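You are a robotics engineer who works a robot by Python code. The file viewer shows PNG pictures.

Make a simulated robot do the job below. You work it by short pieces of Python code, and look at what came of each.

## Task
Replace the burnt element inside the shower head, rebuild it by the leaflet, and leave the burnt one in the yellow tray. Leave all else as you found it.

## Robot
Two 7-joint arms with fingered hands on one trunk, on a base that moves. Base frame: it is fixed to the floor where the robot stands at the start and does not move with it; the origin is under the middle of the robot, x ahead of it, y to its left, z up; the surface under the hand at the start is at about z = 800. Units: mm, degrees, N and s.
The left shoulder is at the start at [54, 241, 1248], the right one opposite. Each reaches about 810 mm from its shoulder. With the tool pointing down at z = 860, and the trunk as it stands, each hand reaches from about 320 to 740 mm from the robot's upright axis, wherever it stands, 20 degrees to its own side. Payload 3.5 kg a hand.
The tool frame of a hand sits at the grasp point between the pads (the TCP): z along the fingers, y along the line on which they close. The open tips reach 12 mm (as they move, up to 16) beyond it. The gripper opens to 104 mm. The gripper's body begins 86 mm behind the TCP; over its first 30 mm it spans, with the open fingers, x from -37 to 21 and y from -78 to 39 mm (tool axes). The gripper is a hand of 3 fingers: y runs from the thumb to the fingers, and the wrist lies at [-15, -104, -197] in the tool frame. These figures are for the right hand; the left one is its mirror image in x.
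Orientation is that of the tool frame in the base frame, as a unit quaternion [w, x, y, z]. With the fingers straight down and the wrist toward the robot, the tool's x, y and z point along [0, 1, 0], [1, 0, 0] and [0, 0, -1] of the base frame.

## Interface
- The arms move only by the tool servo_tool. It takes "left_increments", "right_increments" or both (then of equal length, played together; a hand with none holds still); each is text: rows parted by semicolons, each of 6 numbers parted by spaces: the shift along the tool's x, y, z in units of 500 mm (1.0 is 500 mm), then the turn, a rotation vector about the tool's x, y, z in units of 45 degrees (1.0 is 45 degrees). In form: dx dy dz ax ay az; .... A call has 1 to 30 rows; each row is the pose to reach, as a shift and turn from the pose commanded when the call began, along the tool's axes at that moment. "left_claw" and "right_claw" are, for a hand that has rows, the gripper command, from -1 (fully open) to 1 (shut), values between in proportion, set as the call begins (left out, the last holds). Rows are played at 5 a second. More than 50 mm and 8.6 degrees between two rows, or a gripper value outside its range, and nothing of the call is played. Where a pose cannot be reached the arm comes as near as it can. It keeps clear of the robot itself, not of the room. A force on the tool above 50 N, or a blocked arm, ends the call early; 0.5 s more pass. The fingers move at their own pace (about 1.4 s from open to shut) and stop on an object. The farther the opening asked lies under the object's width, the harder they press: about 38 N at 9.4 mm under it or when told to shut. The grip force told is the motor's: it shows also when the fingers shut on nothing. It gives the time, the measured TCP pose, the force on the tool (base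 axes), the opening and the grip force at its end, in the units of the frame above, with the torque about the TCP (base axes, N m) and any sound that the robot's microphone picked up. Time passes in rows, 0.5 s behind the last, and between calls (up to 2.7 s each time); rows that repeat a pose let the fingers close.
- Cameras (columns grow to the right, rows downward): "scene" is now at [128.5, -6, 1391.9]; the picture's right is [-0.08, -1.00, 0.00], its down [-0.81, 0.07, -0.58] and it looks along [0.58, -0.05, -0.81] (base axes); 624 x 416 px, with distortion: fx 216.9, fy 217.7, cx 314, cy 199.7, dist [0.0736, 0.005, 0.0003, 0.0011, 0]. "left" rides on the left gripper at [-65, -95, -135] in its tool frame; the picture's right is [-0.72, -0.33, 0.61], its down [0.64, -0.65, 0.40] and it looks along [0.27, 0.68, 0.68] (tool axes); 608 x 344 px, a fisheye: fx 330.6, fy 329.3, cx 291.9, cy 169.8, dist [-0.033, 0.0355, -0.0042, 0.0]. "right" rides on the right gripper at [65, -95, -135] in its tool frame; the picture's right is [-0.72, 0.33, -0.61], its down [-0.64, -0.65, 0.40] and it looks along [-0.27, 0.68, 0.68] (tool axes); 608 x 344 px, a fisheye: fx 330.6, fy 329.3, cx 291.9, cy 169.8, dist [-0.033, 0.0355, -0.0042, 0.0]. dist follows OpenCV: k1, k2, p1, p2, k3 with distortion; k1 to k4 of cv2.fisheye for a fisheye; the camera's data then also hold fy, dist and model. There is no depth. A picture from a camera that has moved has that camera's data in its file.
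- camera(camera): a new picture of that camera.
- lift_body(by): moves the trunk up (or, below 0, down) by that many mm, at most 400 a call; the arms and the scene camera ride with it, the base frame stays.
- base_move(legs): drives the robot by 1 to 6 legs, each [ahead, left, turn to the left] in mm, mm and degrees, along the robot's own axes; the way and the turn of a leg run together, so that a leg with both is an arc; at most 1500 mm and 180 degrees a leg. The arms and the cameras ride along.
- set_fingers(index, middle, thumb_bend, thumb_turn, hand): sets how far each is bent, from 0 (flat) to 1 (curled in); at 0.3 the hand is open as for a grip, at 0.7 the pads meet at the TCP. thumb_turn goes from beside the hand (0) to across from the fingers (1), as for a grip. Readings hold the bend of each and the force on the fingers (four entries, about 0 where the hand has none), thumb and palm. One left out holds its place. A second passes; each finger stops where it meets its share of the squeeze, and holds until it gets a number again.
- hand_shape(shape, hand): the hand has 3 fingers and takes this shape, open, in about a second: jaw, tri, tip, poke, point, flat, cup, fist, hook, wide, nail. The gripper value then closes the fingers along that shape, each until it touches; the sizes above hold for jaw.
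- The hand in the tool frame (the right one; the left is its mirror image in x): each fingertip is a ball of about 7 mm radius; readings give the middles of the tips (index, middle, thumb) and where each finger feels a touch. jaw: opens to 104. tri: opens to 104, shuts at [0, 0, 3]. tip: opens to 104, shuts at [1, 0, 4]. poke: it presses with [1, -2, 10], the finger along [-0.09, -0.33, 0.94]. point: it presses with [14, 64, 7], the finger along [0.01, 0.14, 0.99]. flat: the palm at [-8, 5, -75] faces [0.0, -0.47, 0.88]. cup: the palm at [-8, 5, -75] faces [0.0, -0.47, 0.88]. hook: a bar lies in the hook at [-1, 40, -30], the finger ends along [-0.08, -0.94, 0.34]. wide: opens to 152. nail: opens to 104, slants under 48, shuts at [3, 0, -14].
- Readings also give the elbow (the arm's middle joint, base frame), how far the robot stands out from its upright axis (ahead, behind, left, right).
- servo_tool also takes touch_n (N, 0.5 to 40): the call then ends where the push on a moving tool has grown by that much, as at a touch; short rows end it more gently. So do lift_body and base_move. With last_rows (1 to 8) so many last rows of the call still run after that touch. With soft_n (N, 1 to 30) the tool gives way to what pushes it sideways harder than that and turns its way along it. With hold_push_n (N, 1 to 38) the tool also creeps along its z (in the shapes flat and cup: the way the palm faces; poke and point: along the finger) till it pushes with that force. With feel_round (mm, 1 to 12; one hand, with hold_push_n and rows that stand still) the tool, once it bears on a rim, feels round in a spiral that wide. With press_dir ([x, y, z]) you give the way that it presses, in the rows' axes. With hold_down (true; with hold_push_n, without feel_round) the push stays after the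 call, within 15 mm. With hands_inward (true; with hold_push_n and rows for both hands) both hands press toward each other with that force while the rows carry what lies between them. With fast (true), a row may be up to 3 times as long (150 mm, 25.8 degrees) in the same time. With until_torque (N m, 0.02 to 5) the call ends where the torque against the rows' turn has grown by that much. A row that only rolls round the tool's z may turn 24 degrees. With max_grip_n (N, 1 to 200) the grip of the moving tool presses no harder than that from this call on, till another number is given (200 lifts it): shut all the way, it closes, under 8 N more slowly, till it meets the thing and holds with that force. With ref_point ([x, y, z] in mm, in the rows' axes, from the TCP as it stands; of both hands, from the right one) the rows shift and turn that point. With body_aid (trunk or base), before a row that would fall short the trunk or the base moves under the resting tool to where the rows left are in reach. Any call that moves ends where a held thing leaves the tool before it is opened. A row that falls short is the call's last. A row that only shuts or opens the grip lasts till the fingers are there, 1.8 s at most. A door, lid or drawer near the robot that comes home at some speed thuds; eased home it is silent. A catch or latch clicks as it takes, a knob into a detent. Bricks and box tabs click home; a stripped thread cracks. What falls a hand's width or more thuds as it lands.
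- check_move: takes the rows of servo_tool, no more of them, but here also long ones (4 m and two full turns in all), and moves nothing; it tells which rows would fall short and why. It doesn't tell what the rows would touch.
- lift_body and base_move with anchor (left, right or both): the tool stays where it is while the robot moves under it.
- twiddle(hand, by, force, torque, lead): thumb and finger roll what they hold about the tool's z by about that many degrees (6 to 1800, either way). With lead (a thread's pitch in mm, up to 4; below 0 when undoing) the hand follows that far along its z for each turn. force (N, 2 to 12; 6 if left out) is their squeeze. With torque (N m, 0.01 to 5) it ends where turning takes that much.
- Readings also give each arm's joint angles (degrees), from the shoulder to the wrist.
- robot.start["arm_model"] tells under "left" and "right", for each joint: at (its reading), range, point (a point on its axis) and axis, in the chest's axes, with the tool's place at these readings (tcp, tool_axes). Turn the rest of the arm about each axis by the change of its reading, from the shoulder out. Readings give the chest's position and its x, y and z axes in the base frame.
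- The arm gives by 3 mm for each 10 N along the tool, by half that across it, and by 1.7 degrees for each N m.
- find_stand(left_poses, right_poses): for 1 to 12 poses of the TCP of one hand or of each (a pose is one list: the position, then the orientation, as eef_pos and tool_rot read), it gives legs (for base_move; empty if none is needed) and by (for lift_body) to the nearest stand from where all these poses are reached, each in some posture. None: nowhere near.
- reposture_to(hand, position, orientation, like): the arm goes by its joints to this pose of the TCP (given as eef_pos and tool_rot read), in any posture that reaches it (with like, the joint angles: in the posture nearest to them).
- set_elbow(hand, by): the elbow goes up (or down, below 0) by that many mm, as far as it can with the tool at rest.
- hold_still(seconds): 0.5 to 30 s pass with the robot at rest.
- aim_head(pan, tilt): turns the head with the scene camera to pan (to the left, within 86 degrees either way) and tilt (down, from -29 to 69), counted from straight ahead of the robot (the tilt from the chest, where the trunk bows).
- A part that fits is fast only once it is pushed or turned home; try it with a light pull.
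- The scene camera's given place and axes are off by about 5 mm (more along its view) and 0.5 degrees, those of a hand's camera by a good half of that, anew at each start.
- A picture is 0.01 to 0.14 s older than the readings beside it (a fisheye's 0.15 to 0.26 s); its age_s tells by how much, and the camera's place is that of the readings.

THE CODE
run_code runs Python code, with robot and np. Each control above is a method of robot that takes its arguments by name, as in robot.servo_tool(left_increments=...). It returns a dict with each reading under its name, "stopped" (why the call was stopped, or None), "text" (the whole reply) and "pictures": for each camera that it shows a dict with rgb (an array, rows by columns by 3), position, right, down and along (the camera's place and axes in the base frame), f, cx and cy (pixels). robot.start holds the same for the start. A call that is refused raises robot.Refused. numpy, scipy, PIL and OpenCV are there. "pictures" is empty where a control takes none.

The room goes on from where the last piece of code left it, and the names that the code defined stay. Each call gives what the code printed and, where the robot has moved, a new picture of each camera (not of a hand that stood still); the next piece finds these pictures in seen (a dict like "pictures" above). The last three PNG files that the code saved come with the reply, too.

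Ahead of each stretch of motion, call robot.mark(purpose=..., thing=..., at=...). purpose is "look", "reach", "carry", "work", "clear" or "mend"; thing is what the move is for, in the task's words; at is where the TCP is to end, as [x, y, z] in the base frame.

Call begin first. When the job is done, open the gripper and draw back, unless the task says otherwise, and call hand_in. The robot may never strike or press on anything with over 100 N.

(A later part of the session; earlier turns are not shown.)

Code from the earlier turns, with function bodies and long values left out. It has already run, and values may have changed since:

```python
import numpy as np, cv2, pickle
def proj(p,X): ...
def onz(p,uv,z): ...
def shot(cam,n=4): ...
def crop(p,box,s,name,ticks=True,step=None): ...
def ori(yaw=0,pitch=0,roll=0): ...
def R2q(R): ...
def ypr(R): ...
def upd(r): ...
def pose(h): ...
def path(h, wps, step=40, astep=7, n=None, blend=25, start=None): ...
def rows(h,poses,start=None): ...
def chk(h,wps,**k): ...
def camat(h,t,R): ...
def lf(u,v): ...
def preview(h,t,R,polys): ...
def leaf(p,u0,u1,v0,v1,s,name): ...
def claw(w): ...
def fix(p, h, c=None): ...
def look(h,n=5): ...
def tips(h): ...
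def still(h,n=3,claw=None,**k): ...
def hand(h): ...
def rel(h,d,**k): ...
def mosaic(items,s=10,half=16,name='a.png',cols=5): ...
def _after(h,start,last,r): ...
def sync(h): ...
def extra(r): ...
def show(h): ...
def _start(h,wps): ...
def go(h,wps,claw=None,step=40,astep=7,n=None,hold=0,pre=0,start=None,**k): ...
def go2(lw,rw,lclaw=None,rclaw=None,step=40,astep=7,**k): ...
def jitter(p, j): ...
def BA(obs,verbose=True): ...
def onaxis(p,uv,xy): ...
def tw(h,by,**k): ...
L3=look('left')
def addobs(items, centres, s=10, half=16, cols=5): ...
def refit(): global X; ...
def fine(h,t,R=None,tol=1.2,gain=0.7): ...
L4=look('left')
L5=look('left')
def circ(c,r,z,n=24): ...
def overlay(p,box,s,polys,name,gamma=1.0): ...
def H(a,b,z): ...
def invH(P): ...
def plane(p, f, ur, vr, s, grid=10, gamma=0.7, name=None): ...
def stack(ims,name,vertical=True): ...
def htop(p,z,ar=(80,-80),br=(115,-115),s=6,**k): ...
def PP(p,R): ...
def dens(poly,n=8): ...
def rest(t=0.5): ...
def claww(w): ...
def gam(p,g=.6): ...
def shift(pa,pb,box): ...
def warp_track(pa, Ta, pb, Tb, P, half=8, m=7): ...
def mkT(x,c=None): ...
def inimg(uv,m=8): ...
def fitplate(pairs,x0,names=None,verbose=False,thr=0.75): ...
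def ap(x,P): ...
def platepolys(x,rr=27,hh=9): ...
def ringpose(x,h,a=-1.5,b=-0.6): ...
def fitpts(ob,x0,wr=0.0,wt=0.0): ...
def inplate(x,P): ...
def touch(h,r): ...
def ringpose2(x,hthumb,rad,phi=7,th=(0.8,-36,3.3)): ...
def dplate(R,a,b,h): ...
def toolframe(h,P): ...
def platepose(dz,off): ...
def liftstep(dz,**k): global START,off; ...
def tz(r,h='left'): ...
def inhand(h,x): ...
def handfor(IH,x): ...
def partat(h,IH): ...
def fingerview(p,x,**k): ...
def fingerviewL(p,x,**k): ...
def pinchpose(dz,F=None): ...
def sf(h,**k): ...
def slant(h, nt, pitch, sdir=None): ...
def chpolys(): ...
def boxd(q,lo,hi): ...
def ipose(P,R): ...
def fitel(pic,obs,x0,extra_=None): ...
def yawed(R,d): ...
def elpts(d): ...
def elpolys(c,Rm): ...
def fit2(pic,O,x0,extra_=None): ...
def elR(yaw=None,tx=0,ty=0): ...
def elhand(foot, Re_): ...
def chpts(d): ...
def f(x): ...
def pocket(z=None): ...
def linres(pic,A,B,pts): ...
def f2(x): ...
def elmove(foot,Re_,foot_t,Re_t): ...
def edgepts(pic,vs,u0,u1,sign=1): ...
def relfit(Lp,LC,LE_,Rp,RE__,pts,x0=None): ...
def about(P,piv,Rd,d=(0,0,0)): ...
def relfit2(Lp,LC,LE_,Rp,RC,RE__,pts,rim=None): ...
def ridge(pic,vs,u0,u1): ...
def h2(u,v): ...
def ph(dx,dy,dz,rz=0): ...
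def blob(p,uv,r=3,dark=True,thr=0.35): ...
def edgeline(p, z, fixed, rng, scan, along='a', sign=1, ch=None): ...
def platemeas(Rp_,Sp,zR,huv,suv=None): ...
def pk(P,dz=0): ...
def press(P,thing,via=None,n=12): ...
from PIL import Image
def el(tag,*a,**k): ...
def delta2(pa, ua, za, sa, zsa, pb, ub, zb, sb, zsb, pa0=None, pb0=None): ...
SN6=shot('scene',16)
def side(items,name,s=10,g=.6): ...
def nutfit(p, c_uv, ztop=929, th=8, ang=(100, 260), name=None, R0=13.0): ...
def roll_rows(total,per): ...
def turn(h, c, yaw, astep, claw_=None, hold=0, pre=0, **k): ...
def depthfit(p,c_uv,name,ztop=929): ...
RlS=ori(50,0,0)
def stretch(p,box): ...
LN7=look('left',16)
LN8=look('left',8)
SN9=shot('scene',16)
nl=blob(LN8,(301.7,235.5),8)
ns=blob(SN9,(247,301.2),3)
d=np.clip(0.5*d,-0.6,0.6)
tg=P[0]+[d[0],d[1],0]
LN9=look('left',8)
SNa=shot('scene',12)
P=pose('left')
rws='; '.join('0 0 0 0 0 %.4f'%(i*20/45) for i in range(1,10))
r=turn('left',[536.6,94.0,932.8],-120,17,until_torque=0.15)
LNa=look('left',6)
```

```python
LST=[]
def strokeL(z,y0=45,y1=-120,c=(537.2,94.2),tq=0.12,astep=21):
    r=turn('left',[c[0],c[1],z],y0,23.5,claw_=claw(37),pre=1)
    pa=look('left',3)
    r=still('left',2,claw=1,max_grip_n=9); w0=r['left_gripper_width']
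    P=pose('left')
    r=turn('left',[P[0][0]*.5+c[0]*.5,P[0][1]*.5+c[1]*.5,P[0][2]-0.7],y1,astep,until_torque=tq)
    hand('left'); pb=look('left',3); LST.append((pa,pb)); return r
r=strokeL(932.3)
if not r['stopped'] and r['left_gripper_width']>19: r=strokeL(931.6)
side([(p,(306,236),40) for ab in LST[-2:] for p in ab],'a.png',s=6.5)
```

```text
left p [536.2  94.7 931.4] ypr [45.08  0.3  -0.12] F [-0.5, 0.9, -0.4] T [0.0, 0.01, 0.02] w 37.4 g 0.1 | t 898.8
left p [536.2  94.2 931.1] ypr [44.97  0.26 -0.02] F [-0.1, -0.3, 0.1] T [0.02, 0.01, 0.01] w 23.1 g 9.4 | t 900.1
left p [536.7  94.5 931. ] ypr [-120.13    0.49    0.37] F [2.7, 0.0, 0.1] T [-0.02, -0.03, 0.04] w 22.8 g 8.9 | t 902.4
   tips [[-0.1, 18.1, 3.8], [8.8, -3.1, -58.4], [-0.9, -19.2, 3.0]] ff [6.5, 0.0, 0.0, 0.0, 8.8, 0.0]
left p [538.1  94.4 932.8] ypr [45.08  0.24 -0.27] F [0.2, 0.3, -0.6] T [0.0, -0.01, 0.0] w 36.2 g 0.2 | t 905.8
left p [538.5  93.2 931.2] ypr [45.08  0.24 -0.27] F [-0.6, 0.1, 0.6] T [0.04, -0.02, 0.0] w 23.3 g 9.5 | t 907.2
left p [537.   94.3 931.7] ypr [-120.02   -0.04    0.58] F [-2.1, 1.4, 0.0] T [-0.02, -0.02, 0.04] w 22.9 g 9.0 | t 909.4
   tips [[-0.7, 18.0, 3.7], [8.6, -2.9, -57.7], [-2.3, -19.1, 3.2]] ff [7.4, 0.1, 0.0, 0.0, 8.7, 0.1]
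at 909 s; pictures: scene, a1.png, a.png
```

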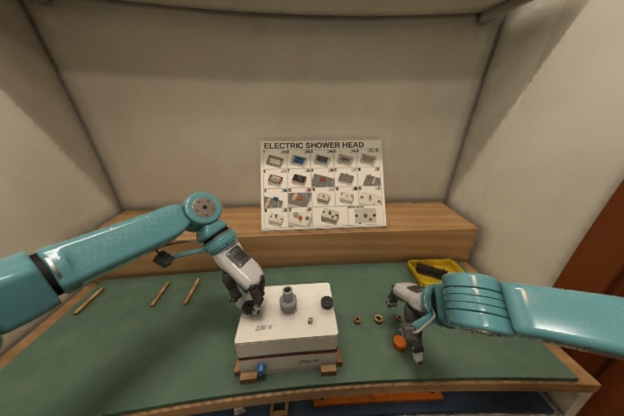

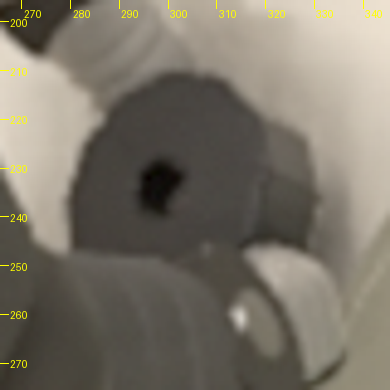

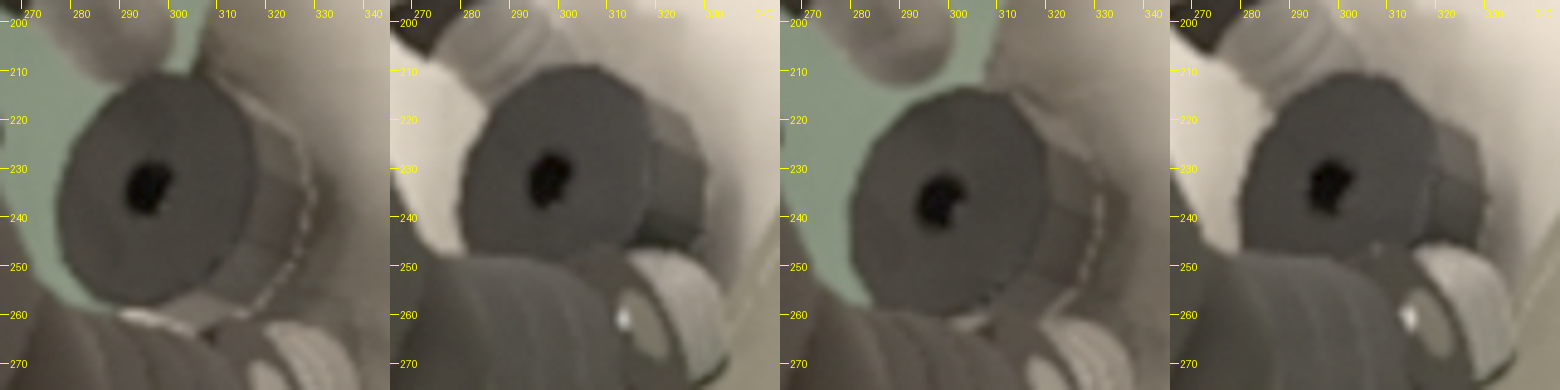

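```python
ps=[('LN9',LN9),('LNa',LNa)]+[('s%d%s'%(i,'ab'[j]),p) for i,ab in enumerate(LST) for j,p in enumerate(ab)]
for nm,p in ps:
    hb=blob(p,(299,235),9); print(nm,hb,onz(p,hb,935))
side([(p,blob(p,(299,235),9),11) for nm,p in ps],'a.png',s=4.2,g=.45)
side([(L4,(298,233),11),(L5,(302,238),11),(L3,(334,247),11)],'b.png',s=6,g=.45)
```

```text
LN9 [300.55 235.53] [536.54  92.95 935.  ]
LNa [302.97 233.71] [534.99  97.31 935.  ]
s0a [295.77 234.06] [535.74  92.69 935.  ]
s0b [298.12 232.31] [536.76  97.73 935.  ]
s1a [298.12 236.9 ] [536.05  91.81 935.  ]
s1b [298.09 233.63] [536.    98.34 935.  ]
at 909 s; pictures: a.png, a1.png, b.png
```

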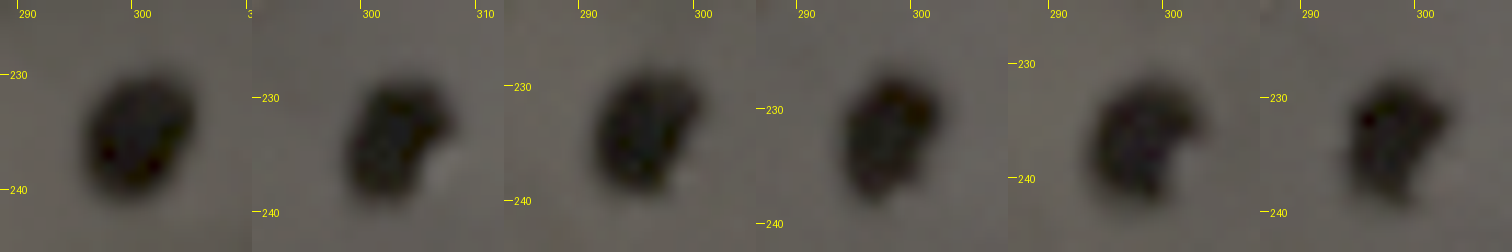

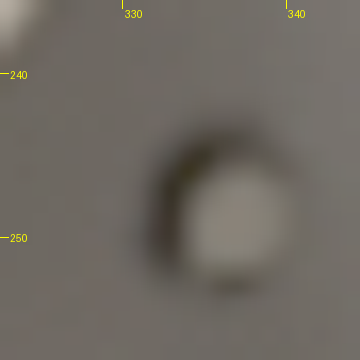

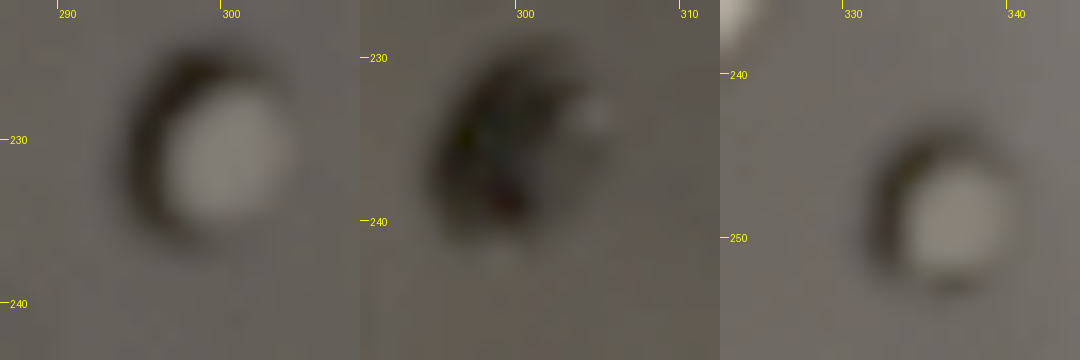

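```python
for z in (930.8,930.1,929.4):
    r=strokeL(z)
    if r['stopped'] or r['left_gripper_width']<19.5: break
ps=[('s%d%s'%(i,'ab'[j]),p) for i,ab in enumerate(LST) for j,p in enumerate(ab)][-6:]
side([(p,(302,236),40) for nm,p in ps],'b.png',s=4.2)
side([(p,blob(p,(299,235),9),11) for nm,p in ps],'a.png',s=4.2,g=.45)
```

```text
left p [539.1  95.  930.1] ypr [45.23  0.11 -0.57] F [0.2, -0.6, 0.1] T [-0.01, -0.01, 0.02] w 36.6 g 0.0 | t 912.7
left p [539.1  94.8 929.9] ypr [45.08  0.24 -0.27] F [-0.5, -0.2, 0.4] T [0.03, -0.01, 0.03] w 21.5 g 9.2 | t 914.0
left p [536.4  93.9 929.8] ypr [-120.02    0.21    0.53] F [0.3, 1.1, 2.0] T [-0.01, -0.04, 0.06] w 20.5 g 8.9 | t 916.3
   tips [[-0.3, 16.5, 3.6], [7.7, -3.7, -59.6], [-1.7, -19.9, 2.8]] ff [8.2, 0.1, 0.1, 0.1, 9.8, 0.0]
left p [537.   95.  928.1] ypr [45.08  0.09 -0.21] F [0.6, 0.0, -0.5] T [-0.05, 0.0, 0.0] w 35.7 g 0.0 | t 919.6
left p [536.9  95.1 928.1] ypr [45.08  0.13 -0.32] F [0.8, 1.1, -0.2] T [0.0, -0.01, -0.03] w 22.2 g 9.0 | t 921.0
left p [536.7  94.7 928.1] ypr [-120.02    0.49    0.37] F [1.8, 0.6, -0.2] T [0.02, -0.02, 0.02] w 22.2 g 7.5 | t 923.3
   tips [[0.0, 17.3, 4.1], [8.5, -2.2, -59.2], [-0.6, -19.7, 3.0]] ff [8.0, 0.1, 0.1, 0.0, 9.3, 0.0]
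left p [537.7  94.2 931.2] ypr [45.08  0.32 -0.49] F [0.5, 0.7, -0.2] T [0.03, 0.02, 0.03] w 35.5 g 0.0 | t 926.7
left p [537.5  93.9 931.1] ypr [44.97  0.28 -0.38] F [0.9, 0.4, -0.6] T [0.0, -0.03, 0.0] w 21.8 g 4.0 | t 928.3
left p [536.4  95.  928.2] ypr [-119.8     0.05    0.25] F [-4.1, 2.3, 1.3] T [0.02, -0.01, 0.04] w 23.5 g 8.8 | t 930.7
   tips [[-0.9, 17.5, 4.6], [8.7, -1.7, -58.3], [-2.2, -18.6, 2.4]] ff [9.0, 0.0, 0.0, 0.1, 9.9, 0.0]
at 931 s; pictures: scene, b.png, a1.png, a.png
```

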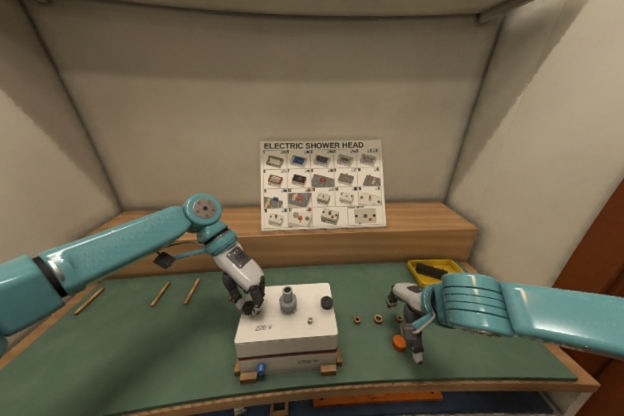

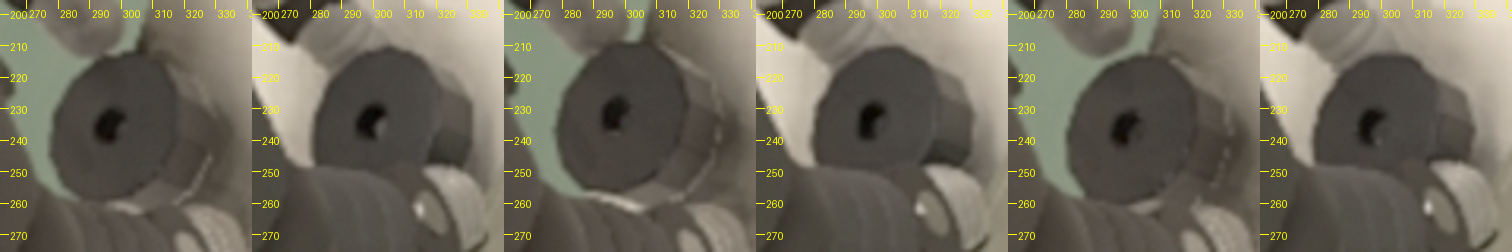

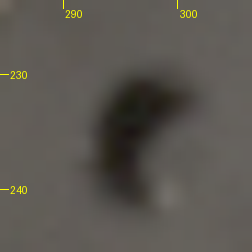

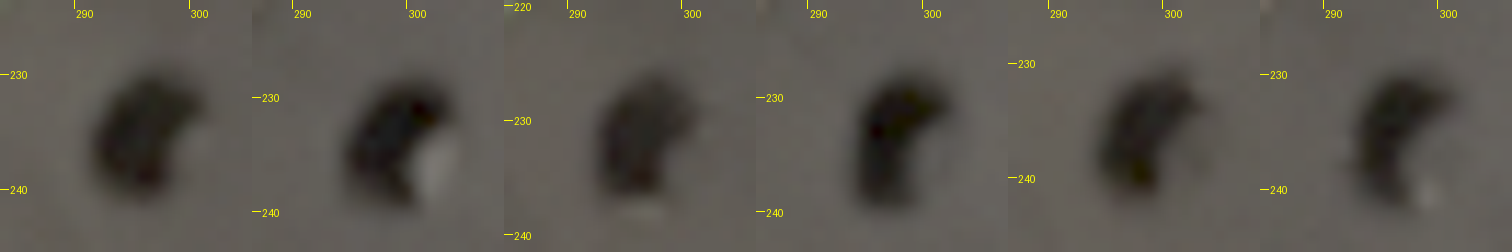

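```python
for z in (928.5,928.0):
    r=strokeL(z,tq=0.1)
    if r['stopped'] or r['left_gripper_width']<19.5: break
ps=[('s%d%s'%(i,'ab'[j]),p) for i,ab in enumerate(LST) for j,p in enumerate(ab)][-4:]
side([(p,(302,236),40) for nm,p in ps],'b.png',s=6)
side([(p,blob(p,(299,235),9),11) for nm,p in ps]+[(L4,(298,232),11)],'a.png',s=5,g=.45)
```

```text
left p [537.2  92.6 929.1] ypr [44.97  0.2  -0.78] F [-0.3, -0.1, 0.7] T [0.02, -0.01, -0.03] w 36.5 g 0.1 | t 934.8
left p [537.7  92.4 928.7] ypr [44.82  0.11 -0.57] F [1.2, 1.6, 0.0] T [0.0, -0.05, 0.02] w 21.1 g 8.7 | t 936.5
left p [537.6  94.4 928.4] ypr [-119.8     0.18    0.64] F [-2.9, 1.5, -0.3] T [-0.01, -0.01, 0.01] w 21.8 g 9.4 | t 938.8
   tips [[-0.1, 16.5, 3.1], [8.4, -1.7, -58.7], [-0.8, -18.9, 2.9]] ff [9.1, 0.0, 0.0, 0.1, 8.7, 0.0]
left p [536.5  94.1 929.4] ypr [44.82  0.18 -0.42] F [0.6, 0.3, -0.2] T [0.01, 0.02, -0.01] w 36.2 g 0.2 | t 942.0
left p [538.3  94.8 927.7] ypr [44.61  0.09 -0.21] F [1.0, 0.3, 0.1] T [0.01, -0.04, -0.01] w 23.6 g 8.2 | t 943.8
left p [536.3  93.9 929.2] ypr [-119.91    0.52    0.73] F [1.6, 2.3, 1.4] T [0.03, 0.0, 0.04] w 22.3 g 8.6 | t 946.0
   tips [[-0.5, 16.7, 4.0], [8.3, -2.0, -58.0], [-0.7, -19.8, 3.1]] ff [7.0, 0.0, 0.0, 0.0, 9.8, 0.1]
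at 946 s; pictures: scene, b.png, a1.png, a.png
```

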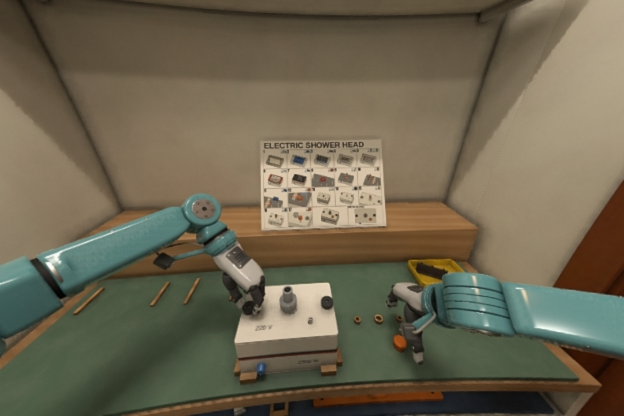

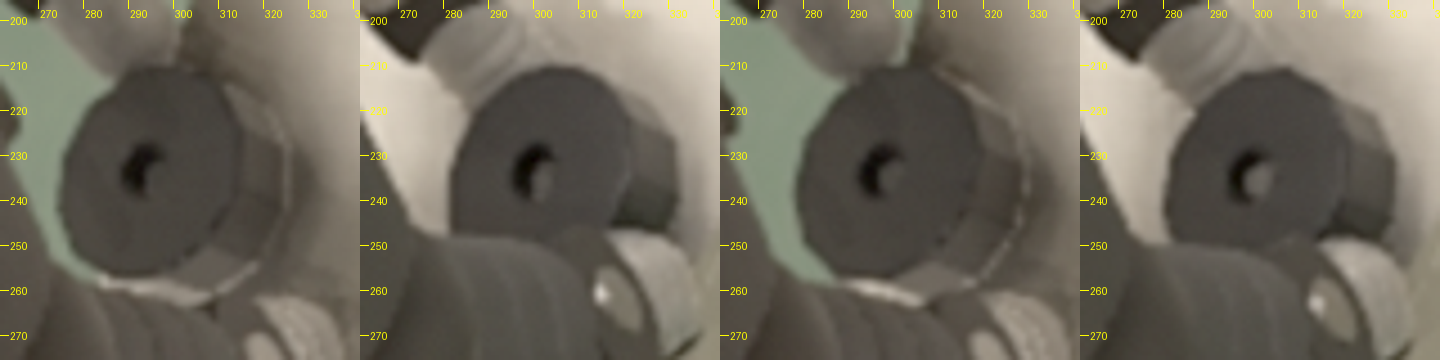

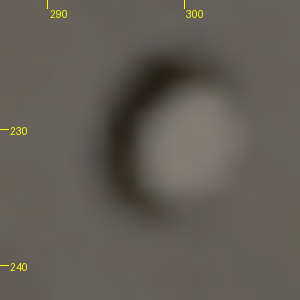

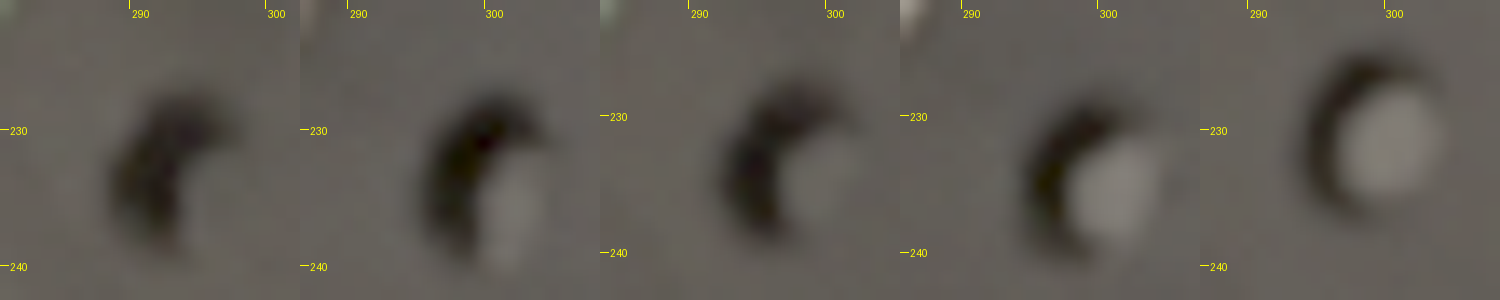

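```python
r=strokeL(927.8,tq=0.09,astep=14); touch('left',r)
ps=[('s%d%s'%(i,'ab'[j]),p) for i,ab in enumerate(LST) for j,p in enumerate(ab)][-3:]
side([(p,(302,236),40) for nm,p in ps],'b.png',s=8)
side([(p,blob(p,(299,235),9),11) for nm,p in ps]+[(L4,(298,232),11)],'a.png',s=6,g=.45)
```

```text
left p [537.9  94.1 926. ] ypr [44.97  0.13 -0.32] F [-0.7, -0.2, 1.4] T [-0.06, 0.0, -0.01] w 37.8 g 0.1 | t 949.4
left p [536.1  92.8 926.3] ypr [44.97 -0.02 -0.26] F [-3.0, -1.2, 2.9] T [-0.12, 0.0, -0.05] w 18.9 g 8.8 | t 951.4
left p [535.8  92.8 926.6] ypr [22.02 -0.1  -0.06] F [-3.8, 2.4, 7.2] T [0.05, 0.09, 0.09] w 18.5 g 8.5 | t 952.9
   >> stopped in row 3 (left hand): the torque grew by the amount asked; the commanded pose is now the measured one
   tips [[-0.4, 15.8, 3.1], [8.9, -3.5, -59.1], [0.1, -15.0, 3.5]] ff [6.7, 0.0, 0.0, 0.0, 9.3, 0.1]
    ['left_touch: [[-0.4, 14.1, 3.6], -, [0.2, -13.4, 3.2]]']
at 953 s; pictures: scene, left, b.png, a1.png, a.png
```

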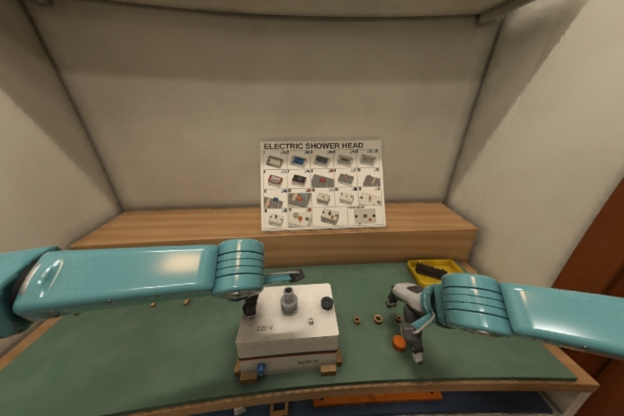

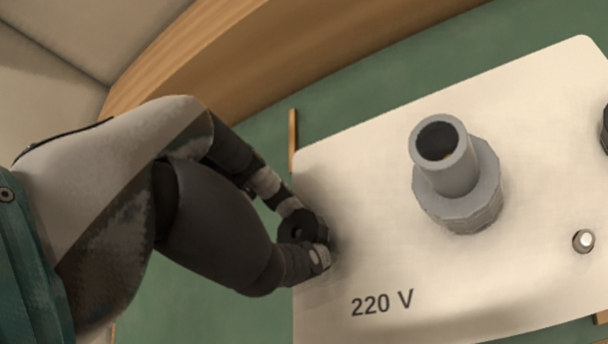

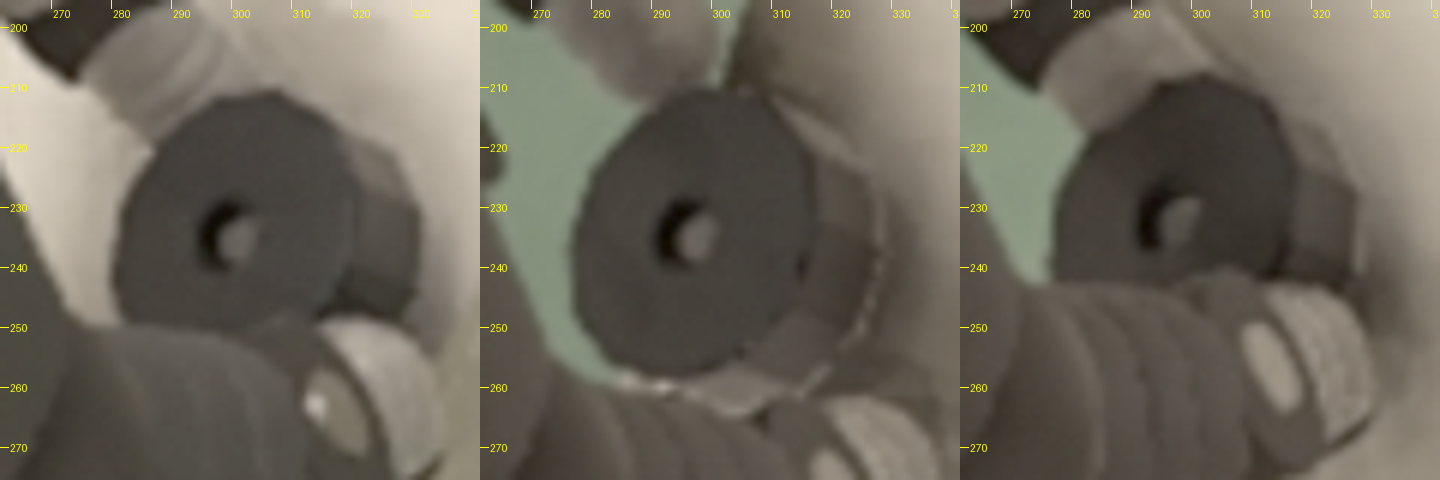

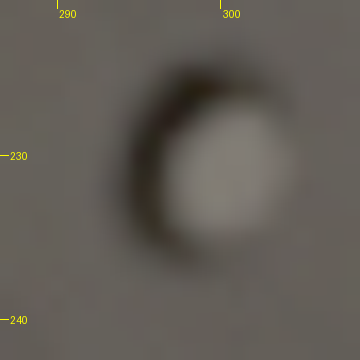

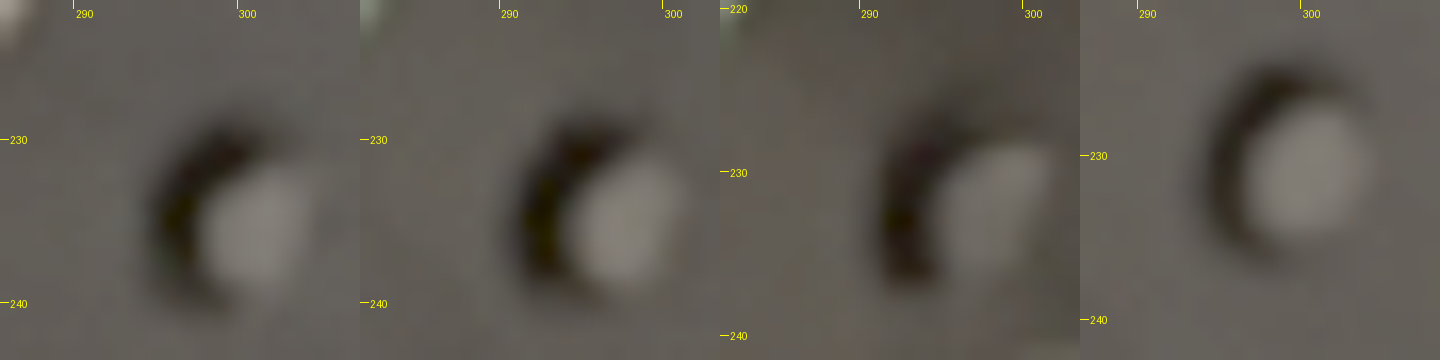

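```python
r=turn('left',[536.6,93.8,928.3],-120,14,until_torque=0.14)
hand('left'); touch('left',r)
LNb=look('left',5)
side([(LNb,(302,236),40)],'b.png',s=10)
side([(p,blob(p,(299,235),9),11) for p in (LST[-2][1],LNb)]+[(L4,(298,232),11)],'a.png',s=7,g=.45)
```

```text
left p [539.1  94.3 925.8] ypr [-120.02    0.33    0.09] F [2.8, -0.4, -2.0] T [0.01, 0.0, 0.03] w 18.2 g 8.9 | t 956.1
   tips [[-0.4, 15.8, 3.1], [8.9, -3.5, -59.1], [-1.5, -14.2, 2.3]] ff [7.2, 0.0, 0.0, 0.0, 8.4, 0.0]
    ['left_touch: [[-0.3, 15.2, 3.5], -, [-1.1, -12.0, 3.1]]']
at 956 s; pictures: scene, left, b.png, a1.png, a.png
```

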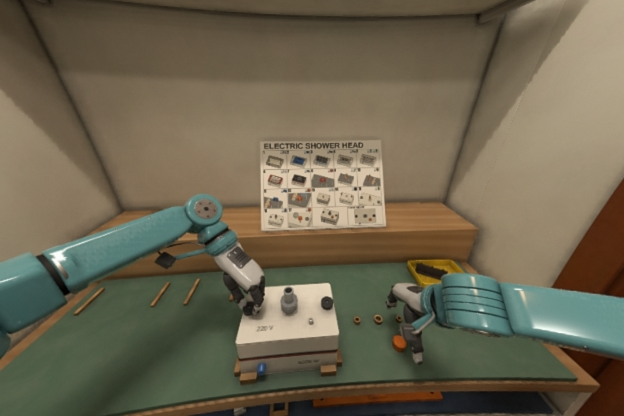

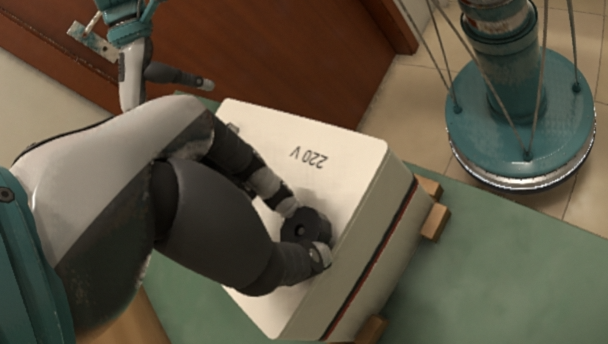

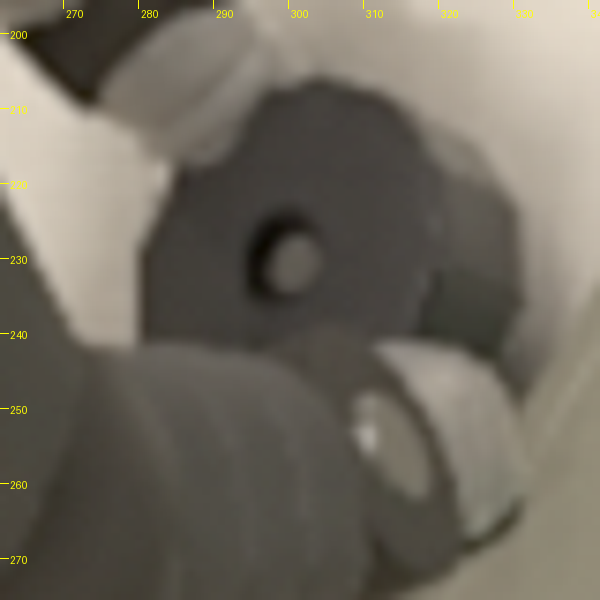

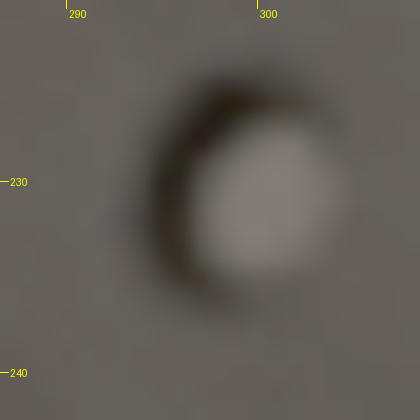

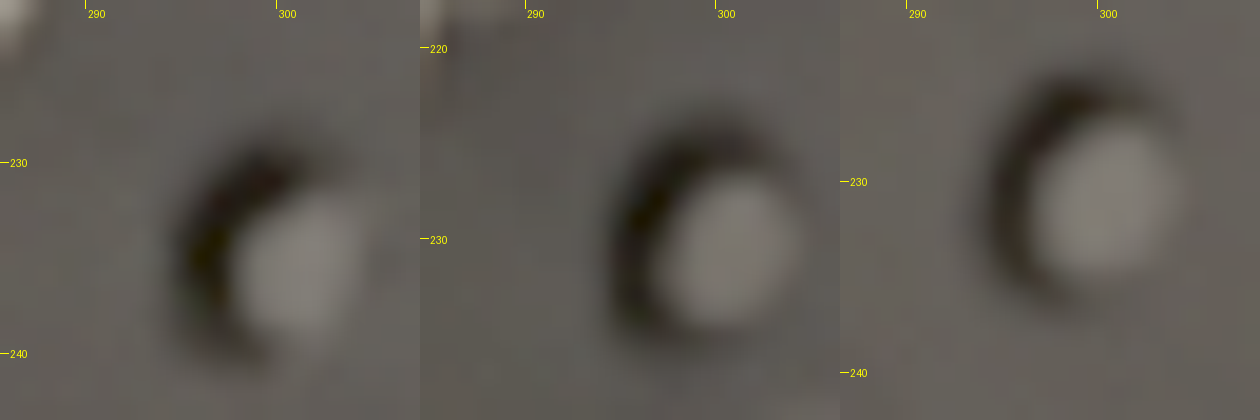

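```python
r=turn('left',[537,94.4,929.3],45,23.5,claw_=claw(37),pre=1,hold=1)
LNc=look('left',6); hand('left')
side([(LNc,(302,236),40)],'b.png',s=10)
side([(p,blob(p,(297,235),9),11) for p in (LST[-1][0],LNc)]+[(L4,(298,232),11)],'a.png',s=7,g=.45)
def nutfitL(p,c,name,ang=(-80,50)): return nutfit(p,c,ang=ang,name=name)
for nm,p in (('orig L4',L4),('prev',LST[-1][0]),('LNb',LNb),('LNc',LNc)):
    hb=blob(p,(297,233),9)+[2,0.7]; depthfit(p,hb,nm)
```

```text
left p [536.7  93.6 931.2] ypr [44.82  0.04 -0.11] F [-0.8, -0.1, 0.4] T [0.0, -0.02, 0.01] w 36.9 g 0.0 | t 960.3
   tips [[-0.4, 25.2, 3.5], [9.2, -4.2, -48.4], [0.2, -25.6, 2.8]] ff [0.1, 0.0, 0.1, 0.1, 0.1, 0.1]
orig L4 hole [298.32 230.08] depth 2.82 rms 0.215
prev hole [295.34 234.06] depth 3.45 rms 0.221
LNb hole [298.4  229.43] depth 3.34 rms 0.257
LNc hole [303.82 233.44] depth 3.21 rms 0.227
at 960 s; pictures: scene, left, b.png, a1.png, a.png
```

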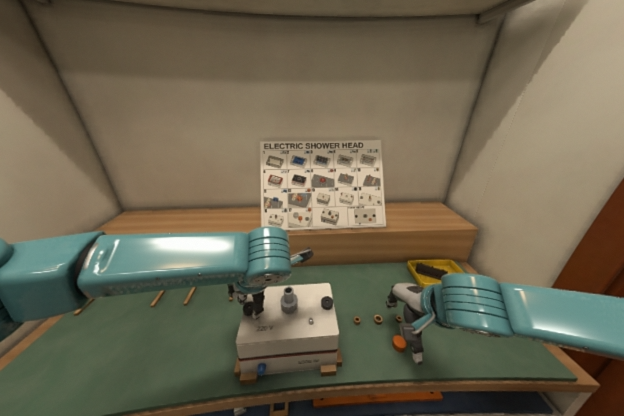

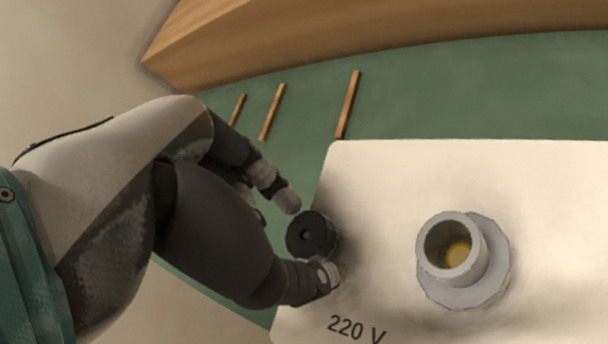

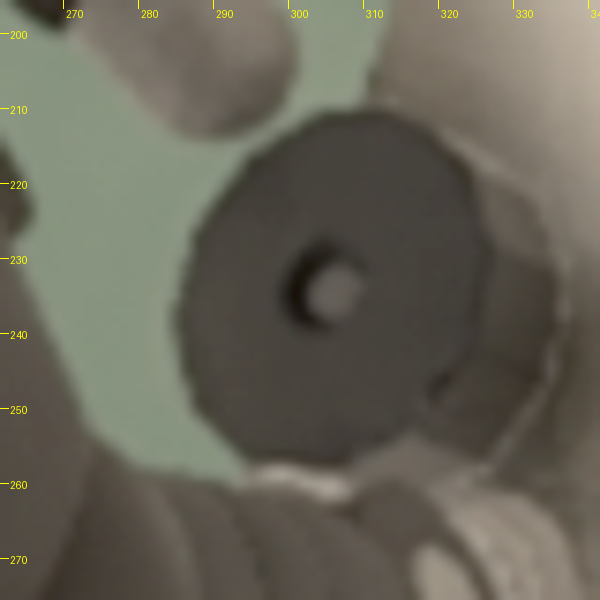

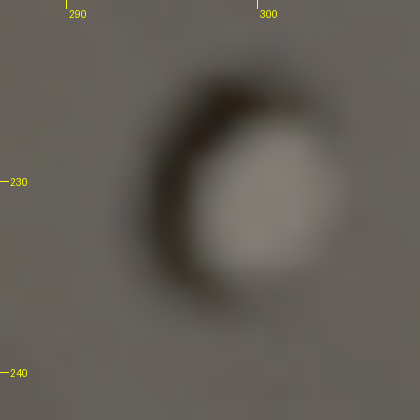

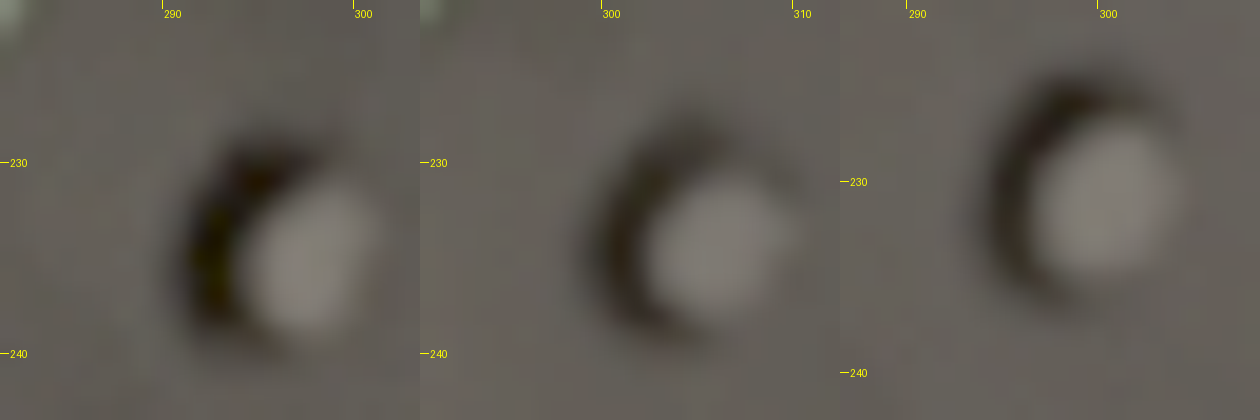

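```python
P=pose('left')
r=turn('left',[537.0,94.2,929.3],44,23.5,claw_=claw(31))
r=still('left',2,claw=1,max_grip_n=9); hand('left')
P=pose('left')
r=turn('left',[537.0,94.2,P[0][2]-0.3],-120,14,until_torque=0.12)
hand('left'); touch('left',r)
LNd=look('left',6)
side([(LNd,(302,236),40)],'b.png',s=10)
side([(p,blob(p,(299,235),9),11) for p in (LNb,LNd)]+[(L4,(298,232),11)],'a.png',s=7,g=.45)
depthfit(LNd,blob(LNd,(299,233),9)+[2,0.7],'LNd')
```

```text
left p [534.9  93.4 930.9] ypr [44.1   0.04 -0.11] F [0.1, 0.2, 0.5] T [0.01, 0.03, 0.01] w 32.4 g 4.2 | t 961.0
left p [534.9  93.8 930.7] ypr [44.2   0.04 -0.11] F [0.1, 0.3, -0.4] T [0.0, 0.02, -0.02] w 23.7 g 9.3 | t 962.1
   tips [[-0.7, 19.5, 3.6], [8.9, -3.8, -50.4], [-0.6, -17.9, 3.3]] ff [7.4, 0.0, 0.0, 0.0, 7.5, 0.0]
left p [535.3  95.1 929.1] ypr [-106.8     0.87    0.36] F [-4.5, 2.2, 0.1] T [0.04, 0.02, 0.12] w 22.2 g 9.2 | t 965.1
   >> stopped in row 12 (left hand): the torque grew by the amount asked; the commanded pose is now the measured one
   tips [[0.3, 18.7, 4.2], [9.2, -2.5, -57.6], [-4.0, -18.5, 2.5]] ff [7.1, 0.0, 0.0, 0.0, 11.4, 0.0]
    ['left_touch: [[-0.3, 14.2, 3.7], -, [-1.2, -12.7, 2.6]]']
LNd hole [299.72 234.99] depth 2.42 rms 0.382
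at 965 s; pictures: scene, left, b.png, a1.png, a.png
```

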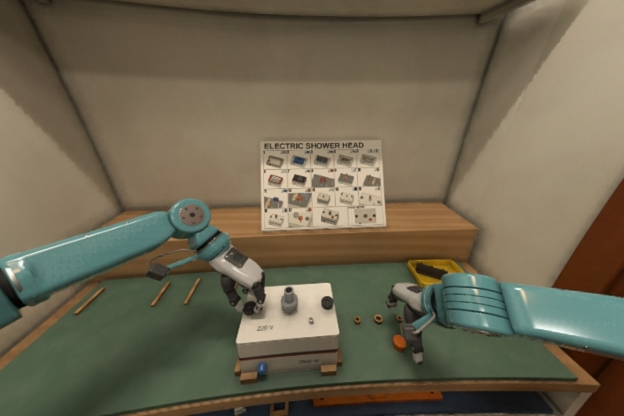

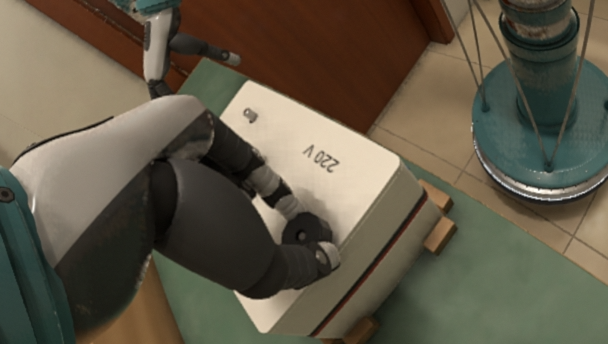

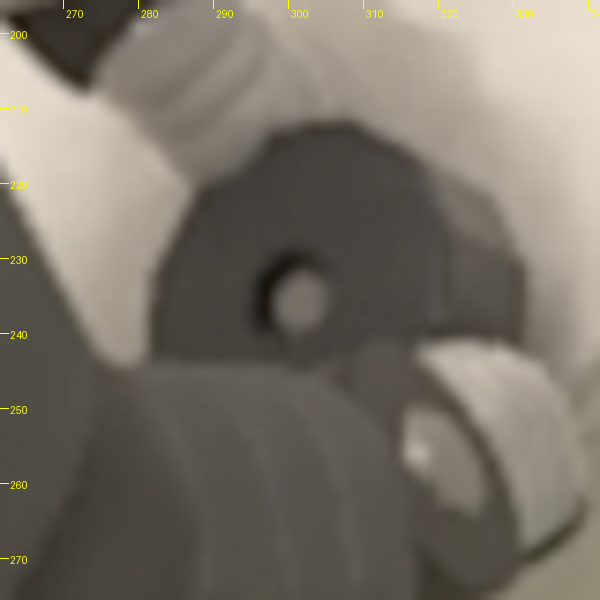

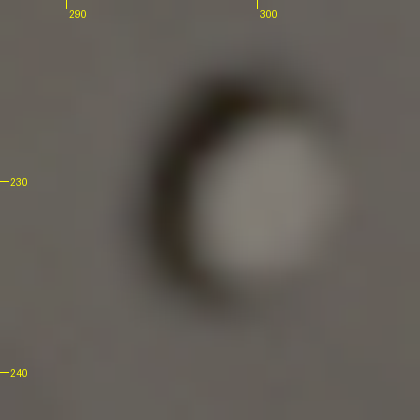

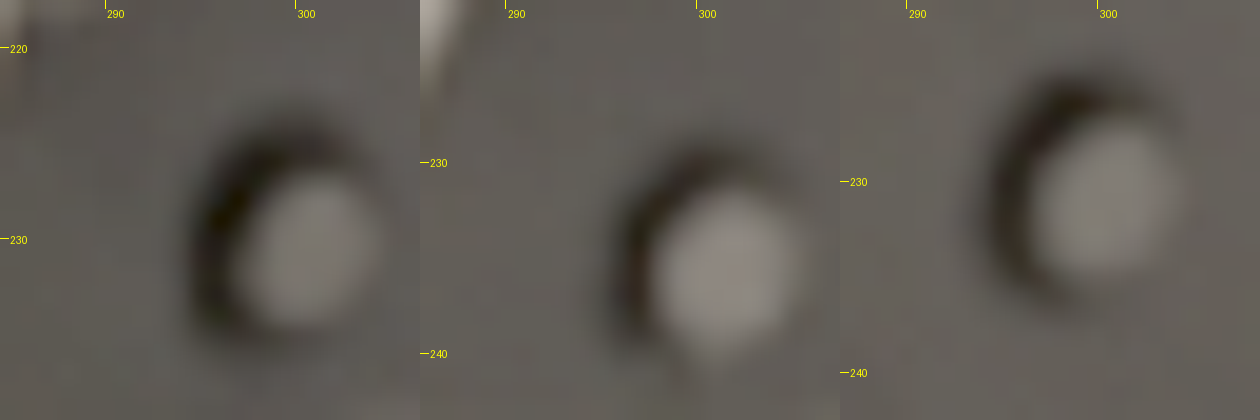

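```python
def vcam(h,P,ref):
    Pr=pose(h); T=P[1]@Pr[1].T; q=dict(ref); q['position']=P[0]+T@(ref['position']-Pr[0])
    for k in ('right','down','along'): q[k]=T@np.array(ref[k])
    return q
for pos,yaw in (((470,225,985),-60),((470,225,985),-70),((490,215,975),-70),((460,240,990),-65)):
    q=vcam('left',(np.array(pos,float),ori(yaw,0,0)),LNd); print(pos,yaw,proj(q,[494.5,-36.5,924]),proj(q,[494.5,-36.5,960]),proj(q,[536,94,929]),q['position'])
robot.mark(purpose='clear',thing='left thumb nut',at=[470,225,985])
P=pose('left')
r=go('left',[(P[0]+[0.8,-0.5,0.5],P[1])],claw=claw(44),hold=2,start=P)
LNe=look('left',4); depthfit(LNe,blob(LNe,(299,233),9)+[2,0.7],'LNe')
P=pose('left')
r=go('left',[(P[0]+[0,2,28],P[1]),(np.array([510,150,975.]),ori(-88,0,0)),(np.array([470,225,985.]),ori(-70,0,0))],start=P,step=30)
r=upd(robot.hand_shape(shape='tip',hand='right'))
LNf=look('left',8); SNb=shot('scene',16)
Image.fromarray(LNf['rgb']).resize((1216,688)).save('a.png')
crop(SNb,(225,270,350,390),8,'b.png',step=10)
```

```text
(470, 225, 985) -60 [330.62  22.95] [312.34   1.67] [289.65 122.03] [ 366.83  274.36 1119.23]
(470, 225, 985) -70 [298.7   42.89] [279.48  23.62] [270.68 140.32] [ 376.97  291.53 1119.23]
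(490, 215, 975) -70 [308.16  33.34] [288.38  12.52] [280.58 134.54] [ 396.97  281.53 1109.23]
(460, 240, 990) -65 [309.48  31.94] [291.33  12.67] [275.85 125.02] [ 361.53  298.17 1124.23]
left p [537.9  93.2 931. ] ypr [-107.02    0.55    0.2 ] F [0.9, -0.7, 0.5] T [-0.01, 0.02, -0.01] w 41.1 g 0.1 | t 966.2
LNe hole [302.5  233.56] depth 3.00 rms 0.249
left p [469.6 225.3 981.7] ypr [-69.85   0.09  -0.13] F [-0.2, -0.1, -0.1] T [0.0, -0.01, 0.0] w 43.1 g 0.2 | t 968.5
at 969 s; pictures: scene, left, a.png, b.png
```

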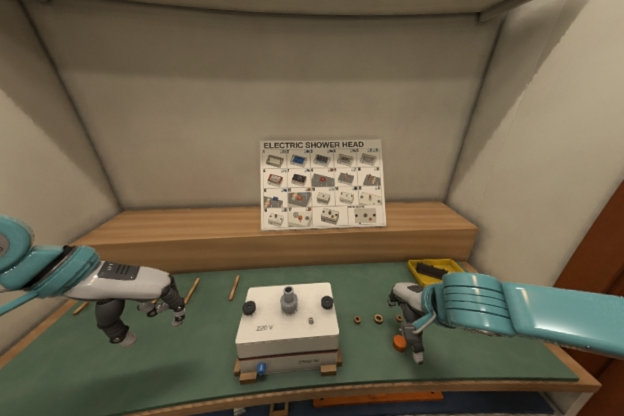

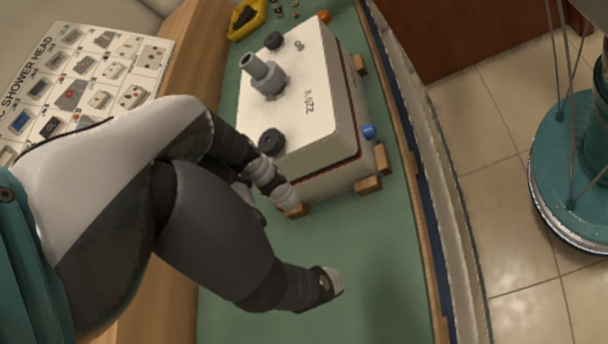

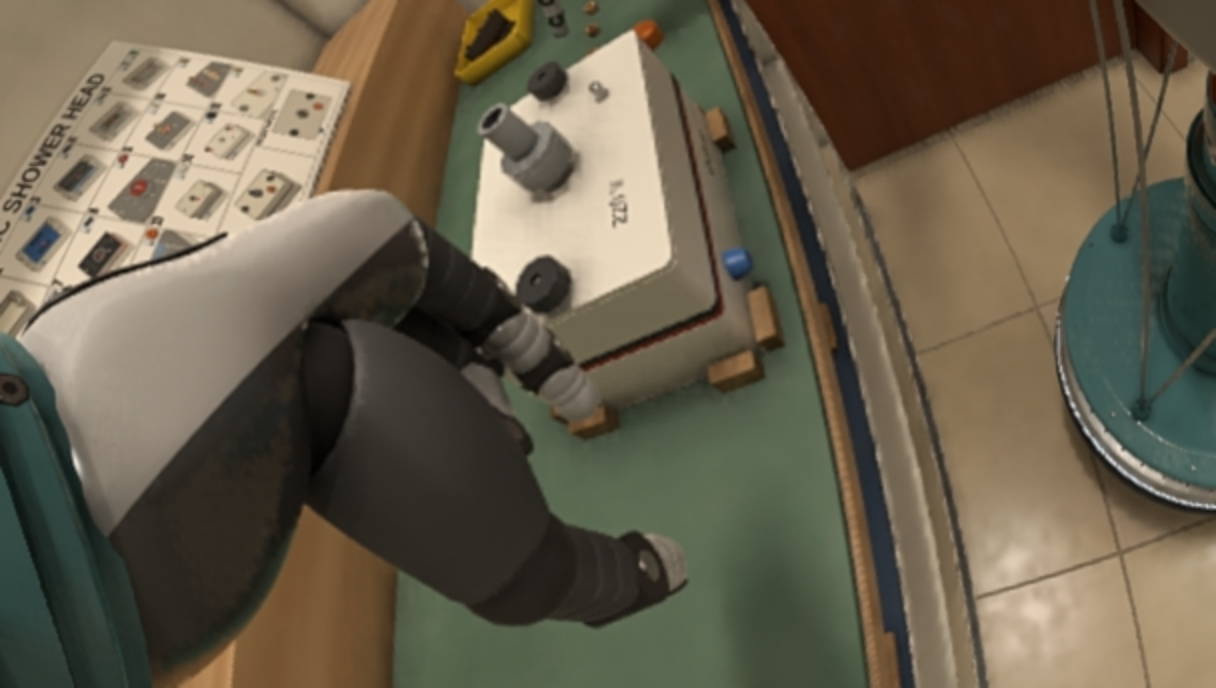

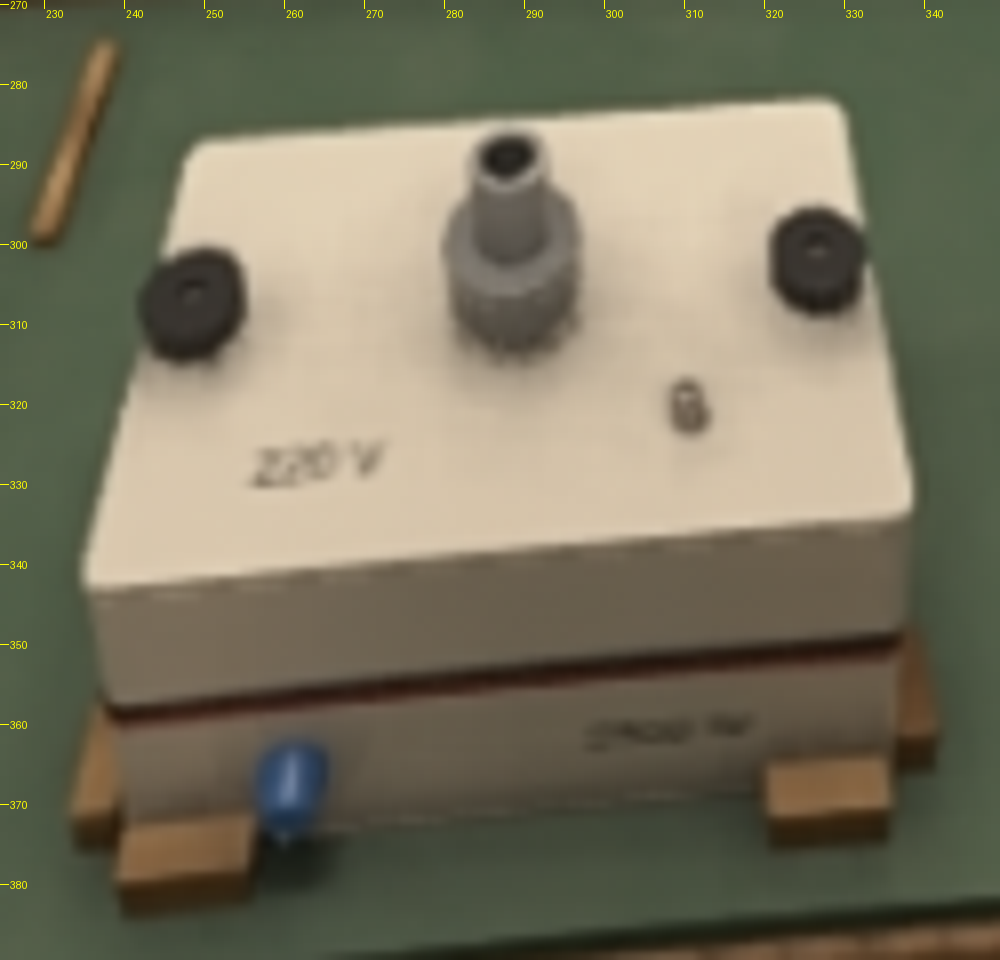

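```python
robot.mark(purpose='reach',thing='right thumb nut',at=[531.5,-76.5,930])
sync('right')
Rt=ori(70,0,0)
wps=[(np.array([503,-205,935.]),ori(18,0,0)),(np.array([522,-125,962.]),ori(50,0,0)),(np.array([531,-80,955.]),ori(68,0,0)),(np.array([531.5,-76.5,941.]),Rt)]
r=go('right',wps,claw=claw(42),hold=2,start=pose('right'),step=35)
RT0=look('right',6); hand('right')
crop(gam(RT0,.6),(200,170,340,310),6,'a.png',step=10)
hb=blob(RT0,proj(RT0,[531,-76,929]),8)+[-2.5,0]; x=depthfit(RT0,hb,'RT0'); print(onz(RT0,x[:2]+[-1,0.5],929))
```

```text
right p [530.9 -77.  939. ] ypr [69.85  0.21  0.15] F [0.0, -0.5, 0.4] T [-0.01, 0.02, -0.02] w 43.3 g 0.1 | t 972.4
   tips [[0.0, 28.1, 4.2], [-8.4, -3.6, -46.9], [0.1, -28.9, 2.9]] ff [0.0, 0.0, 0.0, 0.1, 0.0, 0.1]
RT0 hole [269.75 239.5 ] depth 3.41 rms 0.202
[530.55 -76.05 929.  ]
at 972 s; pictures: scene, right, a.png
```

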